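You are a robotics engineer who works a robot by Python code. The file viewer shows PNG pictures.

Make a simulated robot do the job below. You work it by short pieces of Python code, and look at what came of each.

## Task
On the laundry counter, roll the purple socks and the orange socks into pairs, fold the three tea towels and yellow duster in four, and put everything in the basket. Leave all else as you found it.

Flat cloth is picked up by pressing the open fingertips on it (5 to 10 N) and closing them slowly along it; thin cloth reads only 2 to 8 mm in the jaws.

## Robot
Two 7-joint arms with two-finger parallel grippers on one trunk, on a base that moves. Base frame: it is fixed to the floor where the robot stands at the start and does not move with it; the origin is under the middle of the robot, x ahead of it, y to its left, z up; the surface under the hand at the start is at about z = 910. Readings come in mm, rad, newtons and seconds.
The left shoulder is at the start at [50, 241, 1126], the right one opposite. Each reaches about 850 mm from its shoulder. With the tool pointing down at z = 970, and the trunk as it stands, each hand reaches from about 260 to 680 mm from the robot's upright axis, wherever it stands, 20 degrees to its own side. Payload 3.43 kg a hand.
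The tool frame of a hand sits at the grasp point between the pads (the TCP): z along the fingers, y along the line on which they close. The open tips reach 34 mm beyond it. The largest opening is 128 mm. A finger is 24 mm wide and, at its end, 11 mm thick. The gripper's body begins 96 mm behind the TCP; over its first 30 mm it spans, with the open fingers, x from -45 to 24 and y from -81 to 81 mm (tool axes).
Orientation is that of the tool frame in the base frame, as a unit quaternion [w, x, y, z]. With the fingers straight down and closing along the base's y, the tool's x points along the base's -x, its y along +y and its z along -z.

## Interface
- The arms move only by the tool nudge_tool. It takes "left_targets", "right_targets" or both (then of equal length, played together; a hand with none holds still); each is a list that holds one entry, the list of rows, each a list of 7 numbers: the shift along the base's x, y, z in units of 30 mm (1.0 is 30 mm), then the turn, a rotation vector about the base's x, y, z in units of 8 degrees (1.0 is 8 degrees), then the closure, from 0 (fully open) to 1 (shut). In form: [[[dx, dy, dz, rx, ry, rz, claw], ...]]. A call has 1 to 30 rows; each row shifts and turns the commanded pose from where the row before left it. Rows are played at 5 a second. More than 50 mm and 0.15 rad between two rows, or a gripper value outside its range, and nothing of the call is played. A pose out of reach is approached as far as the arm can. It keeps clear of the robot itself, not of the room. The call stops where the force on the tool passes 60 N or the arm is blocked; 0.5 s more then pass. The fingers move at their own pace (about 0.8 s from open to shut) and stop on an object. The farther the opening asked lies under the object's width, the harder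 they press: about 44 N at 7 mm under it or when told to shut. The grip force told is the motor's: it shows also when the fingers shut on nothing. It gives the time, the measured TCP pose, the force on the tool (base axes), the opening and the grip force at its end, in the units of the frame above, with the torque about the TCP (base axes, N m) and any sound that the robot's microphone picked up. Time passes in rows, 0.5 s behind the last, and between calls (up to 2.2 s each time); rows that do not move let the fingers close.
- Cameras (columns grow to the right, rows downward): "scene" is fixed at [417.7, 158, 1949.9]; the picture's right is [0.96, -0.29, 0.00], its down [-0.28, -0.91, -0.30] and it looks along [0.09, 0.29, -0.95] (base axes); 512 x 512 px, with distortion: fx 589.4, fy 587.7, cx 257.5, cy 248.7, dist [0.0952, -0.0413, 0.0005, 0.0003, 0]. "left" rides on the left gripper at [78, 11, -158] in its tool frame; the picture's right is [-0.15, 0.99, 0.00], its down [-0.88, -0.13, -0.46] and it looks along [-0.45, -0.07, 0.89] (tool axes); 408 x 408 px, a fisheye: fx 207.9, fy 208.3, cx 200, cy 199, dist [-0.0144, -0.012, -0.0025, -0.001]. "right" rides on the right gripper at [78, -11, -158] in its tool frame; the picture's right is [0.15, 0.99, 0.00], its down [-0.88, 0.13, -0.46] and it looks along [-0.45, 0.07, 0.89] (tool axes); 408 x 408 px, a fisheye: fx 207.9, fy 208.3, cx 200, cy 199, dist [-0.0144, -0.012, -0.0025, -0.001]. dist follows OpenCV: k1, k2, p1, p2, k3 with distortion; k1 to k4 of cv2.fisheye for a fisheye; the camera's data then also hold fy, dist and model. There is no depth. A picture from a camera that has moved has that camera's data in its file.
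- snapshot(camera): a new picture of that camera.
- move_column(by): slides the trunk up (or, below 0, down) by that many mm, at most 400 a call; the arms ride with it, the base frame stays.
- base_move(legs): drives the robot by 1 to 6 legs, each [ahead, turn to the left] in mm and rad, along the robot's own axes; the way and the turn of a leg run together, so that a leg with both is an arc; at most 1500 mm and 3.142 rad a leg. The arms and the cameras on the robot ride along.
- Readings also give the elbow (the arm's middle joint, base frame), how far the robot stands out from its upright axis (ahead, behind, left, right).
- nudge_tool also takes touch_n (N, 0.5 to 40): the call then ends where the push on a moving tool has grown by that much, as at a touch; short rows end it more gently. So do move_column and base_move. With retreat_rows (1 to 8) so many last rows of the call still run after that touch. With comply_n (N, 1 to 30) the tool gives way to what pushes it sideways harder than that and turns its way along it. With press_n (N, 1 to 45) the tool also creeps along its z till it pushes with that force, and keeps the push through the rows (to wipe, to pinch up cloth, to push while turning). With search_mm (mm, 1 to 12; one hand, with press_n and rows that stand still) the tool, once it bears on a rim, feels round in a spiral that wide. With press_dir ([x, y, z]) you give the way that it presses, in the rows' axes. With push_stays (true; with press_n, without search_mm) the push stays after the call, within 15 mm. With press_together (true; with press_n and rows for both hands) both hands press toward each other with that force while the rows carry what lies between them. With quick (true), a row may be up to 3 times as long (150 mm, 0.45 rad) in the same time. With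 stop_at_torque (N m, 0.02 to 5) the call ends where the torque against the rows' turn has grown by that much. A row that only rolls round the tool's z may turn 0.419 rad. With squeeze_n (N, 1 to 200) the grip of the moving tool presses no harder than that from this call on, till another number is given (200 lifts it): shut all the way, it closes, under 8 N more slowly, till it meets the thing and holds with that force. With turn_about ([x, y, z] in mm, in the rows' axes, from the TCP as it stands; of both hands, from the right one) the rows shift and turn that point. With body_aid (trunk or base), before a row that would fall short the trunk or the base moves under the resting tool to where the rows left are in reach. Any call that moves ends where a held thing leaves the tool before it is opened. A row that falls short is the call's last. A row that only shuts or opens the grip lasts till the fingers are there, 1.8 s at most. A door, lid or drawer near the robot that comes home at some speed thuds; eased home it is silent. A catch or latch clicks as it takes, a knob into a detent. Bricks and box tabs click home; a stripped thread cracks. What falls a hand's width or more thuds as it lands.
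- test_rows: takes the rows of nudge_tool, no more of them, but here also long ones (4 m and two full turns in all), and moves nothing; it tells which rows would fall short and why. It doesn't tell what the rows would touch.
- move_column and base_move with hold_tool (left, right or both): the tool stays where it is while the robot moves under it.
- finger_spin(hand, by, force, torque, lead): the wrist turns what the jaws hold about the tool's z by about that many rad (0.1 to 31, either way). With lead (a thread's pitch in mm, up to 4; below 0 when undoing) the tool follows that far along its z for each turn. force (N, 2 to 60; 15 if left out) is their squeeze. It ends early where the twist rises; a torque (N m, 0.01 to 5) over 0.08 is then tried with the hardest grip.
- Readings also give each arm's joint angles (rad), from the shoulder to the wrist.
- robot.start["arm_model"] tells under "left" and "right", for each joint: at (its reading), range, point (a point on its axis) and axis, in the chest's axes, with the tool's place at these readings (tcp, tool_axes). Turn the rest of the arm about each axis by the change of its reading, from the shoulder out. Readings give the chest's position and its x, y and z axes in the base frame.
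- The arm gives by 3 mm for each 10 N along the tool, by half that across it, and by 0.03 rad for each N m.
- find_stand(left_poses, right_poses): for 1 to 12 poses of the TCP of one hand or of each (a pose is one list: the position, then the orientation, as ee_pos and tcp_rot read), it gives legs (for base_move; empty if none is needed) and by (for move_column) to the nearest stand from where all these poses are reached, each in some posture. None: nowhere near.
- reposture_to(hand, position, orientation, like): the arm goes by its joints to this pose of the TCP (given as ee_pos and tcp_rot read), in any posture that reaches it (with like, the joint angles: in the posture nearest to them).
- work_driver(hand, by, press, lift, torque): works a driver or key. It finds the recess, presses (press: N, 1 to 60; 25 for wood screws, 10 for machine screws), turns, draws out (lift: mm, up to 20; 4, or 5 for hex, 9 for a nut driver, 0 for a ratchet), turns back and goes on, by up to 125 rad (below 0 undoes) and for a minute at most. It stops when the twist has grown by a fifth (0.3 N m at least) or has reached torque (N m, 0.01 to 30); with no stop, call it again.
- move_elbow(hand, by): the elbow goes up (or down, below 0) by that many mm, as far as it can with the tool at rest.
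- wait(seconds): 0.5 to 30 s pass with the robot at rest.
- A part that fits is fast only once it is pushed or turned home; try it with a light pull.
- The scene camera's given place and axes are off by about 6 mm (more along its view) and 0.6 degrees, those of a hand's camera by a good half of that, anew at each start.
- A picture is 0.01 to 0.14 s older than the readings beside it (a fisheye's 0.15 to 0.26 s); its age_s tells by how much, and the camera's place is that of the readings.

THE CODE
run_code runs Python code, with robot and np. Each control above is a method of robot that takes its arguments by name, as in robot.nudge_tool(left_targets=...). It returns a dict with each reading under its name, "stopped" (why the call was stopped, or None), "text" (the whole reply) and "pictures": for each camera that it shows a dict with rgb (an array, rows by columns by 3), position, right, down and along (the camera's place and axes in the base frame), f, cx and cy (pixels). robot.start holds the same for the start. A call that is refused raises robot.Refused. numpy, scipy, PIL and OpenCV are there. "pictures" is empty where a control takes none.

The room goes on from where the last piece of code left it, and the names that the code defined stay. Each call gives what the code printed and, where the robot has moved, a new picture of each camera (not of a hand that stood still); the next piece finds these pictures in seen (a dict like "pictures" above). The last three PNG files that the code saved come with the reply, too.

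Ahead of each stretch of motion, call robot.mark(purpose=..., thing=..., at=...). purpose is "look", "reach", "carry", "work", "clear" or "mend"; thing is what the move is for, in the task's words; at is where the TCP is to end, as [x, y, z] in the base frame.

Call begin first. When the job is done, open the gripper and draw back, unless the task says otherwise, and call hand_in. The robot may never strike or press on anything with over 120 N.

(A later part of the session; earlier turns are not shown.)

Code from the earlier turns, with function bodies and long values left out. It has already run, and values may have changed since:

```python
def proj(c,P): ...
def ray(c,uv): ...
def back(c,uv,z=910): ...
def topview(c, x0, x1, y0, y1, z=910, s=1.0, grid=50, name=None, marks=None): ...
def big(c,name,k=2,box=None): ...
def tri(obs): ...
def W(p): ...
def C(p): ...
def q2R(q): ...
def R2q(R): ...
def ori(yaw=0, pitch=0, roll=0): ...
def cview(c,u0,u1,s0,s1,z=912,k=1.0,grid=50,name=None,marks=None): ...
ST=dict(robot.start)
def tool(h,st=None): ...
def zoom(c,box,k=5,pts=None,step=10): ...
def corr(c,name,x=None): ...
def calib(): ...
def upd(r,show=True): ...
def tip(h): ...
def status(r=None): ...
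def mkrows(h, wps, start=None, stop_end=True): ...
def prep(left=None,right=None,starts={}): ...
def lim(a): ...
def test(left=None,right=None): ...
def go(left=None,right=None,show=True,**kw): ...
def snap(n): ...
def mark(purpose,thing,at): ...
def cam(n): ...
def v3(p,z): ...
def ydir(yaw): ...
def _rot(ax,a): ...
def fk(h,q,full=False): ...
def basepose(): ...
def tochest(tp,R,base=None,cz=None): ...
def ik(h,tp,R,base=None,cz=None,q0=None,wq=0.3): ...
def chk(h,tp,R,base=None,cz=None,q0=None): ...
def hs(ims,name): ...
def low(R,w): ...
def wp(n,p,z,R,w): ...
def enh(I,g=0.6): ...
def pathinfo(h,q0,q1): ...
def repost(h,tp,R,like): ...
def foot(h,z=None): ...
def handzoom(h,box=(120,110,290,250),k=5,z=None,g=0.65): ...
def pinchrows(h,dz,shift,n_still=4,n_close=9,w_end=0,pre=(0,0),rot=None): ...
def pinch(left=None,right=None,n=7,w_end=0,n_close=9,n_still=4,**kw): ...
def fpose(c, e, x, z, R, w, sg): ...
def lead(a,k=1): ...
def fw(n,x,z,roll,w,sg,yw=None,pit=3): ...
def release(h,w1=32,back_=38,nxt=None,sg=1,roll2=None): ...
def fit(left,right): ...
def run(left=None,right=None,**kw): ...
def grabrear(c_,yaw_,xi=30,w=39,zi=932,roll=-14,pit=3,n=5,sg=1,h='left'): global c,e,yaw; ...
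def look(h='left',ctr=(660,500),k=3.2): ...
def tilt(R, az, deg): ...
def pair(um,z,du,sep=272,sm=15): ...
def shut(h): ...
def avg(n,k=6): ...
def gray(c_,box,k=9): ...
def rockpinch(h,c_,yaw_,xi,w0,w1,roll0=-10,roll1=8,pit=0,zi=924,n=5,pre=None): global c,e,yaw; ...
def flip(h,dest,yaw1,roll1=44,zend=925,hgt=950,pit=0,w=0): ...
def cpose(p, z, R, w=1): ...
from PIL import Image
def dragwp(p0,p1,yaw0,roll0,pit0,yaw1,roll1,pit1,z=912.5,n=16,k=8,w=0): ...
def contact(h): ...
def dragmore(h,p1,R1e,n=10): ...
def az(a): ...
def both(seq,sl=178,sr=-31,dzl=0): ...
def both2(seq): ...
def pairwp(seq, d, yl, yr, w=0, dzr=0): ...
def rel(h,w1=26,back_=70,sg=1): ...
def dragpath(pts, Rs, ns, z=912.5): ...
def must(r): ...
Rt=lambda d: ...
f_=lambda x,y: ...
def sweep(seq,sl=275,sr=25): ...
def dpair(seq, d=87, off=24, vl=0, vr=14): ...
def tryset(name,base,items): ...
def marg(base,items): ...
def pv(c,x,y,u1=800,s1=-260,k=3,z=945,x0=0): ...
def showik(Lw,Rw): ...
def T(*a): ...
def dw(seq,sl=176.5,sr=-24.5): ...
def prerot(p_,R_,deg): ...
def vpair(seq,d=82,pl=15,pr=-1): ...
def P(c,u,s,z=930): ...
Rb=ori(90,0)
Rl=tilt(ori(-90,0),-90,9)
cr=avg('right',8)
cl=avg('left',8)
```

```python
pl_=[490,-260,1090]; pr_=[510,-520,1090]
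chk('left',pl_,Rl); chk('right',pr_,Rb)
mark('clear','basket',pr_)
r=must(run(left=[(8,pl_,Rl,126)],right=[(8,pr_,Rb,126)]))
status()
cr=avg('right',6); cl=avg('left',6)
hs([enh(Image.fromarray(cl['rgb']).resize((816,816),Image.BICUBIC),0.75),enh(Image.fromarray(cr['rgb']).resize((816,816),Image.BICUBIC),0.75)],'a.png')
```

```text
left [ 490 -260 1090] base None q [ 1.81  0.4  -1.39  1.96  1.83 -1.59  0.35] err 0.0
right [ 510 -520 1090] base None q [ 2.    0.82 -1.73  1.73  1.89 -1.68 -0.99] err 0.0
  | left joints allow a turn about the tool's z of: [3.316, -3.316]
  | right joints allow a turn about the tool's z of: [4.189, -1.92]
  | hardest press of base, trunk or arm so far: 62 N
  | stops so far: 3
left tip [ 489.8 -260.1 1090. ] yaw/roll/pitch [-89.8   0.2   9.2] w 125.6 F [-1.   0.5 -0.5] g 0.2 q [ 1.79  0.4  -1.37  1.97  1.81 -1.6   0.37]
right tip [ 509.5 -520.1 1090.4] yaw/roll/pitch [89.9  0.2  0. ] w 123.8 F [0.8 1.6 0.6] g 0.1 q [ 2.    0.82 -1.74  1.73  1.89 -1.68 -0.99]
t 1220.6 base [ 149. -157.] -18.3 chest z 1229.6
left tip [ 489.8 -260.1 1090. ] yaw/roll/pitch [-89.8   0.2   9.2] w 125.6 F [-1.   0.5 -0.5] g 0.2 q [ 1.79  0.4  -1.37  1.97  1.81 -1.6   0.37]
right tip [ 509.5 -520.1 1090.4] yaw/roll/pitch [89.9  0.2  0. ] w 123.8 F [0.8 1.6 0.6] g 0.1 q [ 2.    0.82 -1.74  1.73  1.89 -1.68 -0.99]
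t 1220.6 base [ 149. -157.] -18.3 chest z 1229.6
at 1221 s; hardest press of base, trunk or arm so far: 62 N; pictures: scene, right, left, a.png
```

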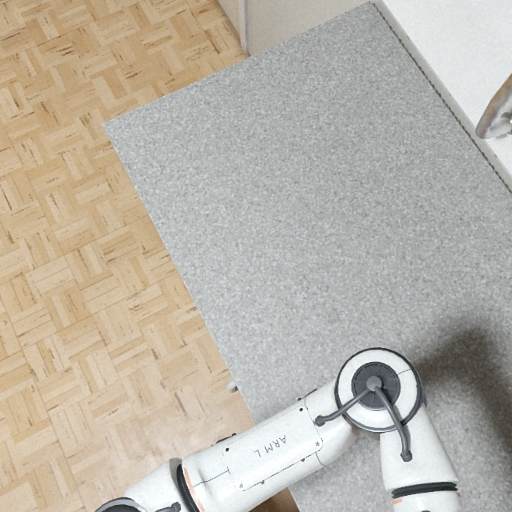

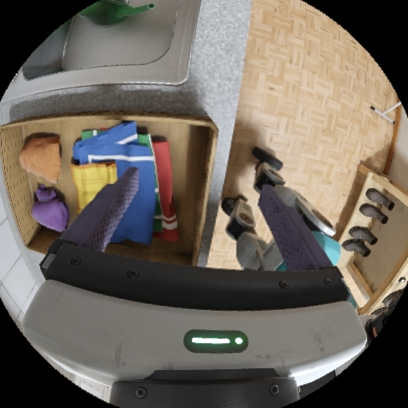

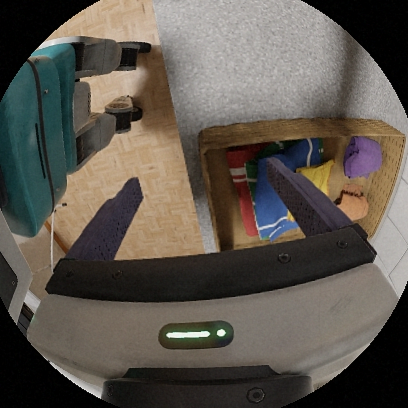

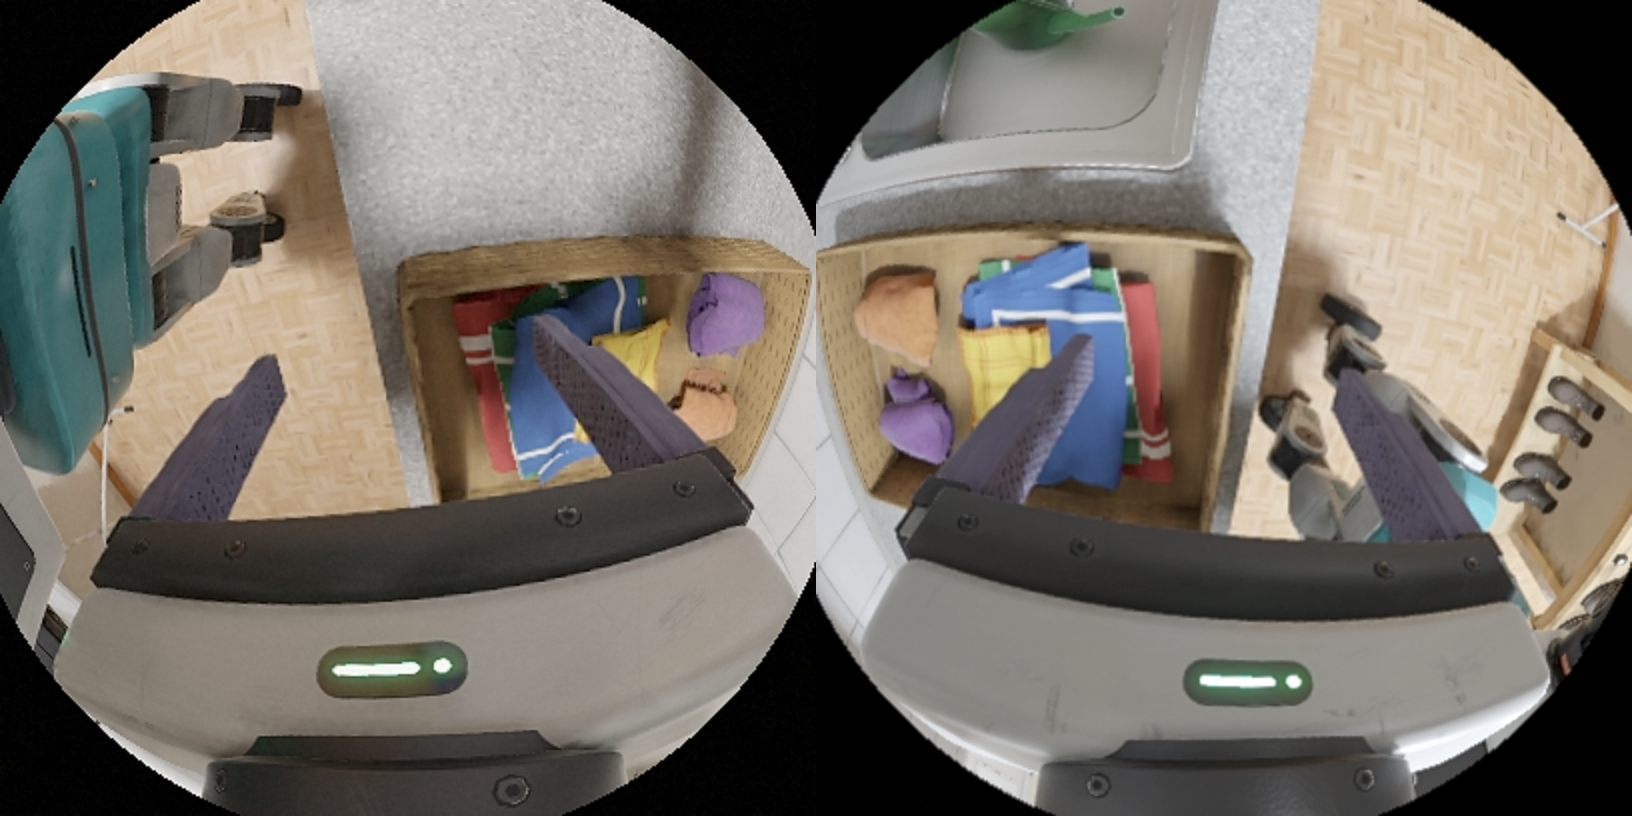

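Request:
hand_in()

```text
Handed in.
```

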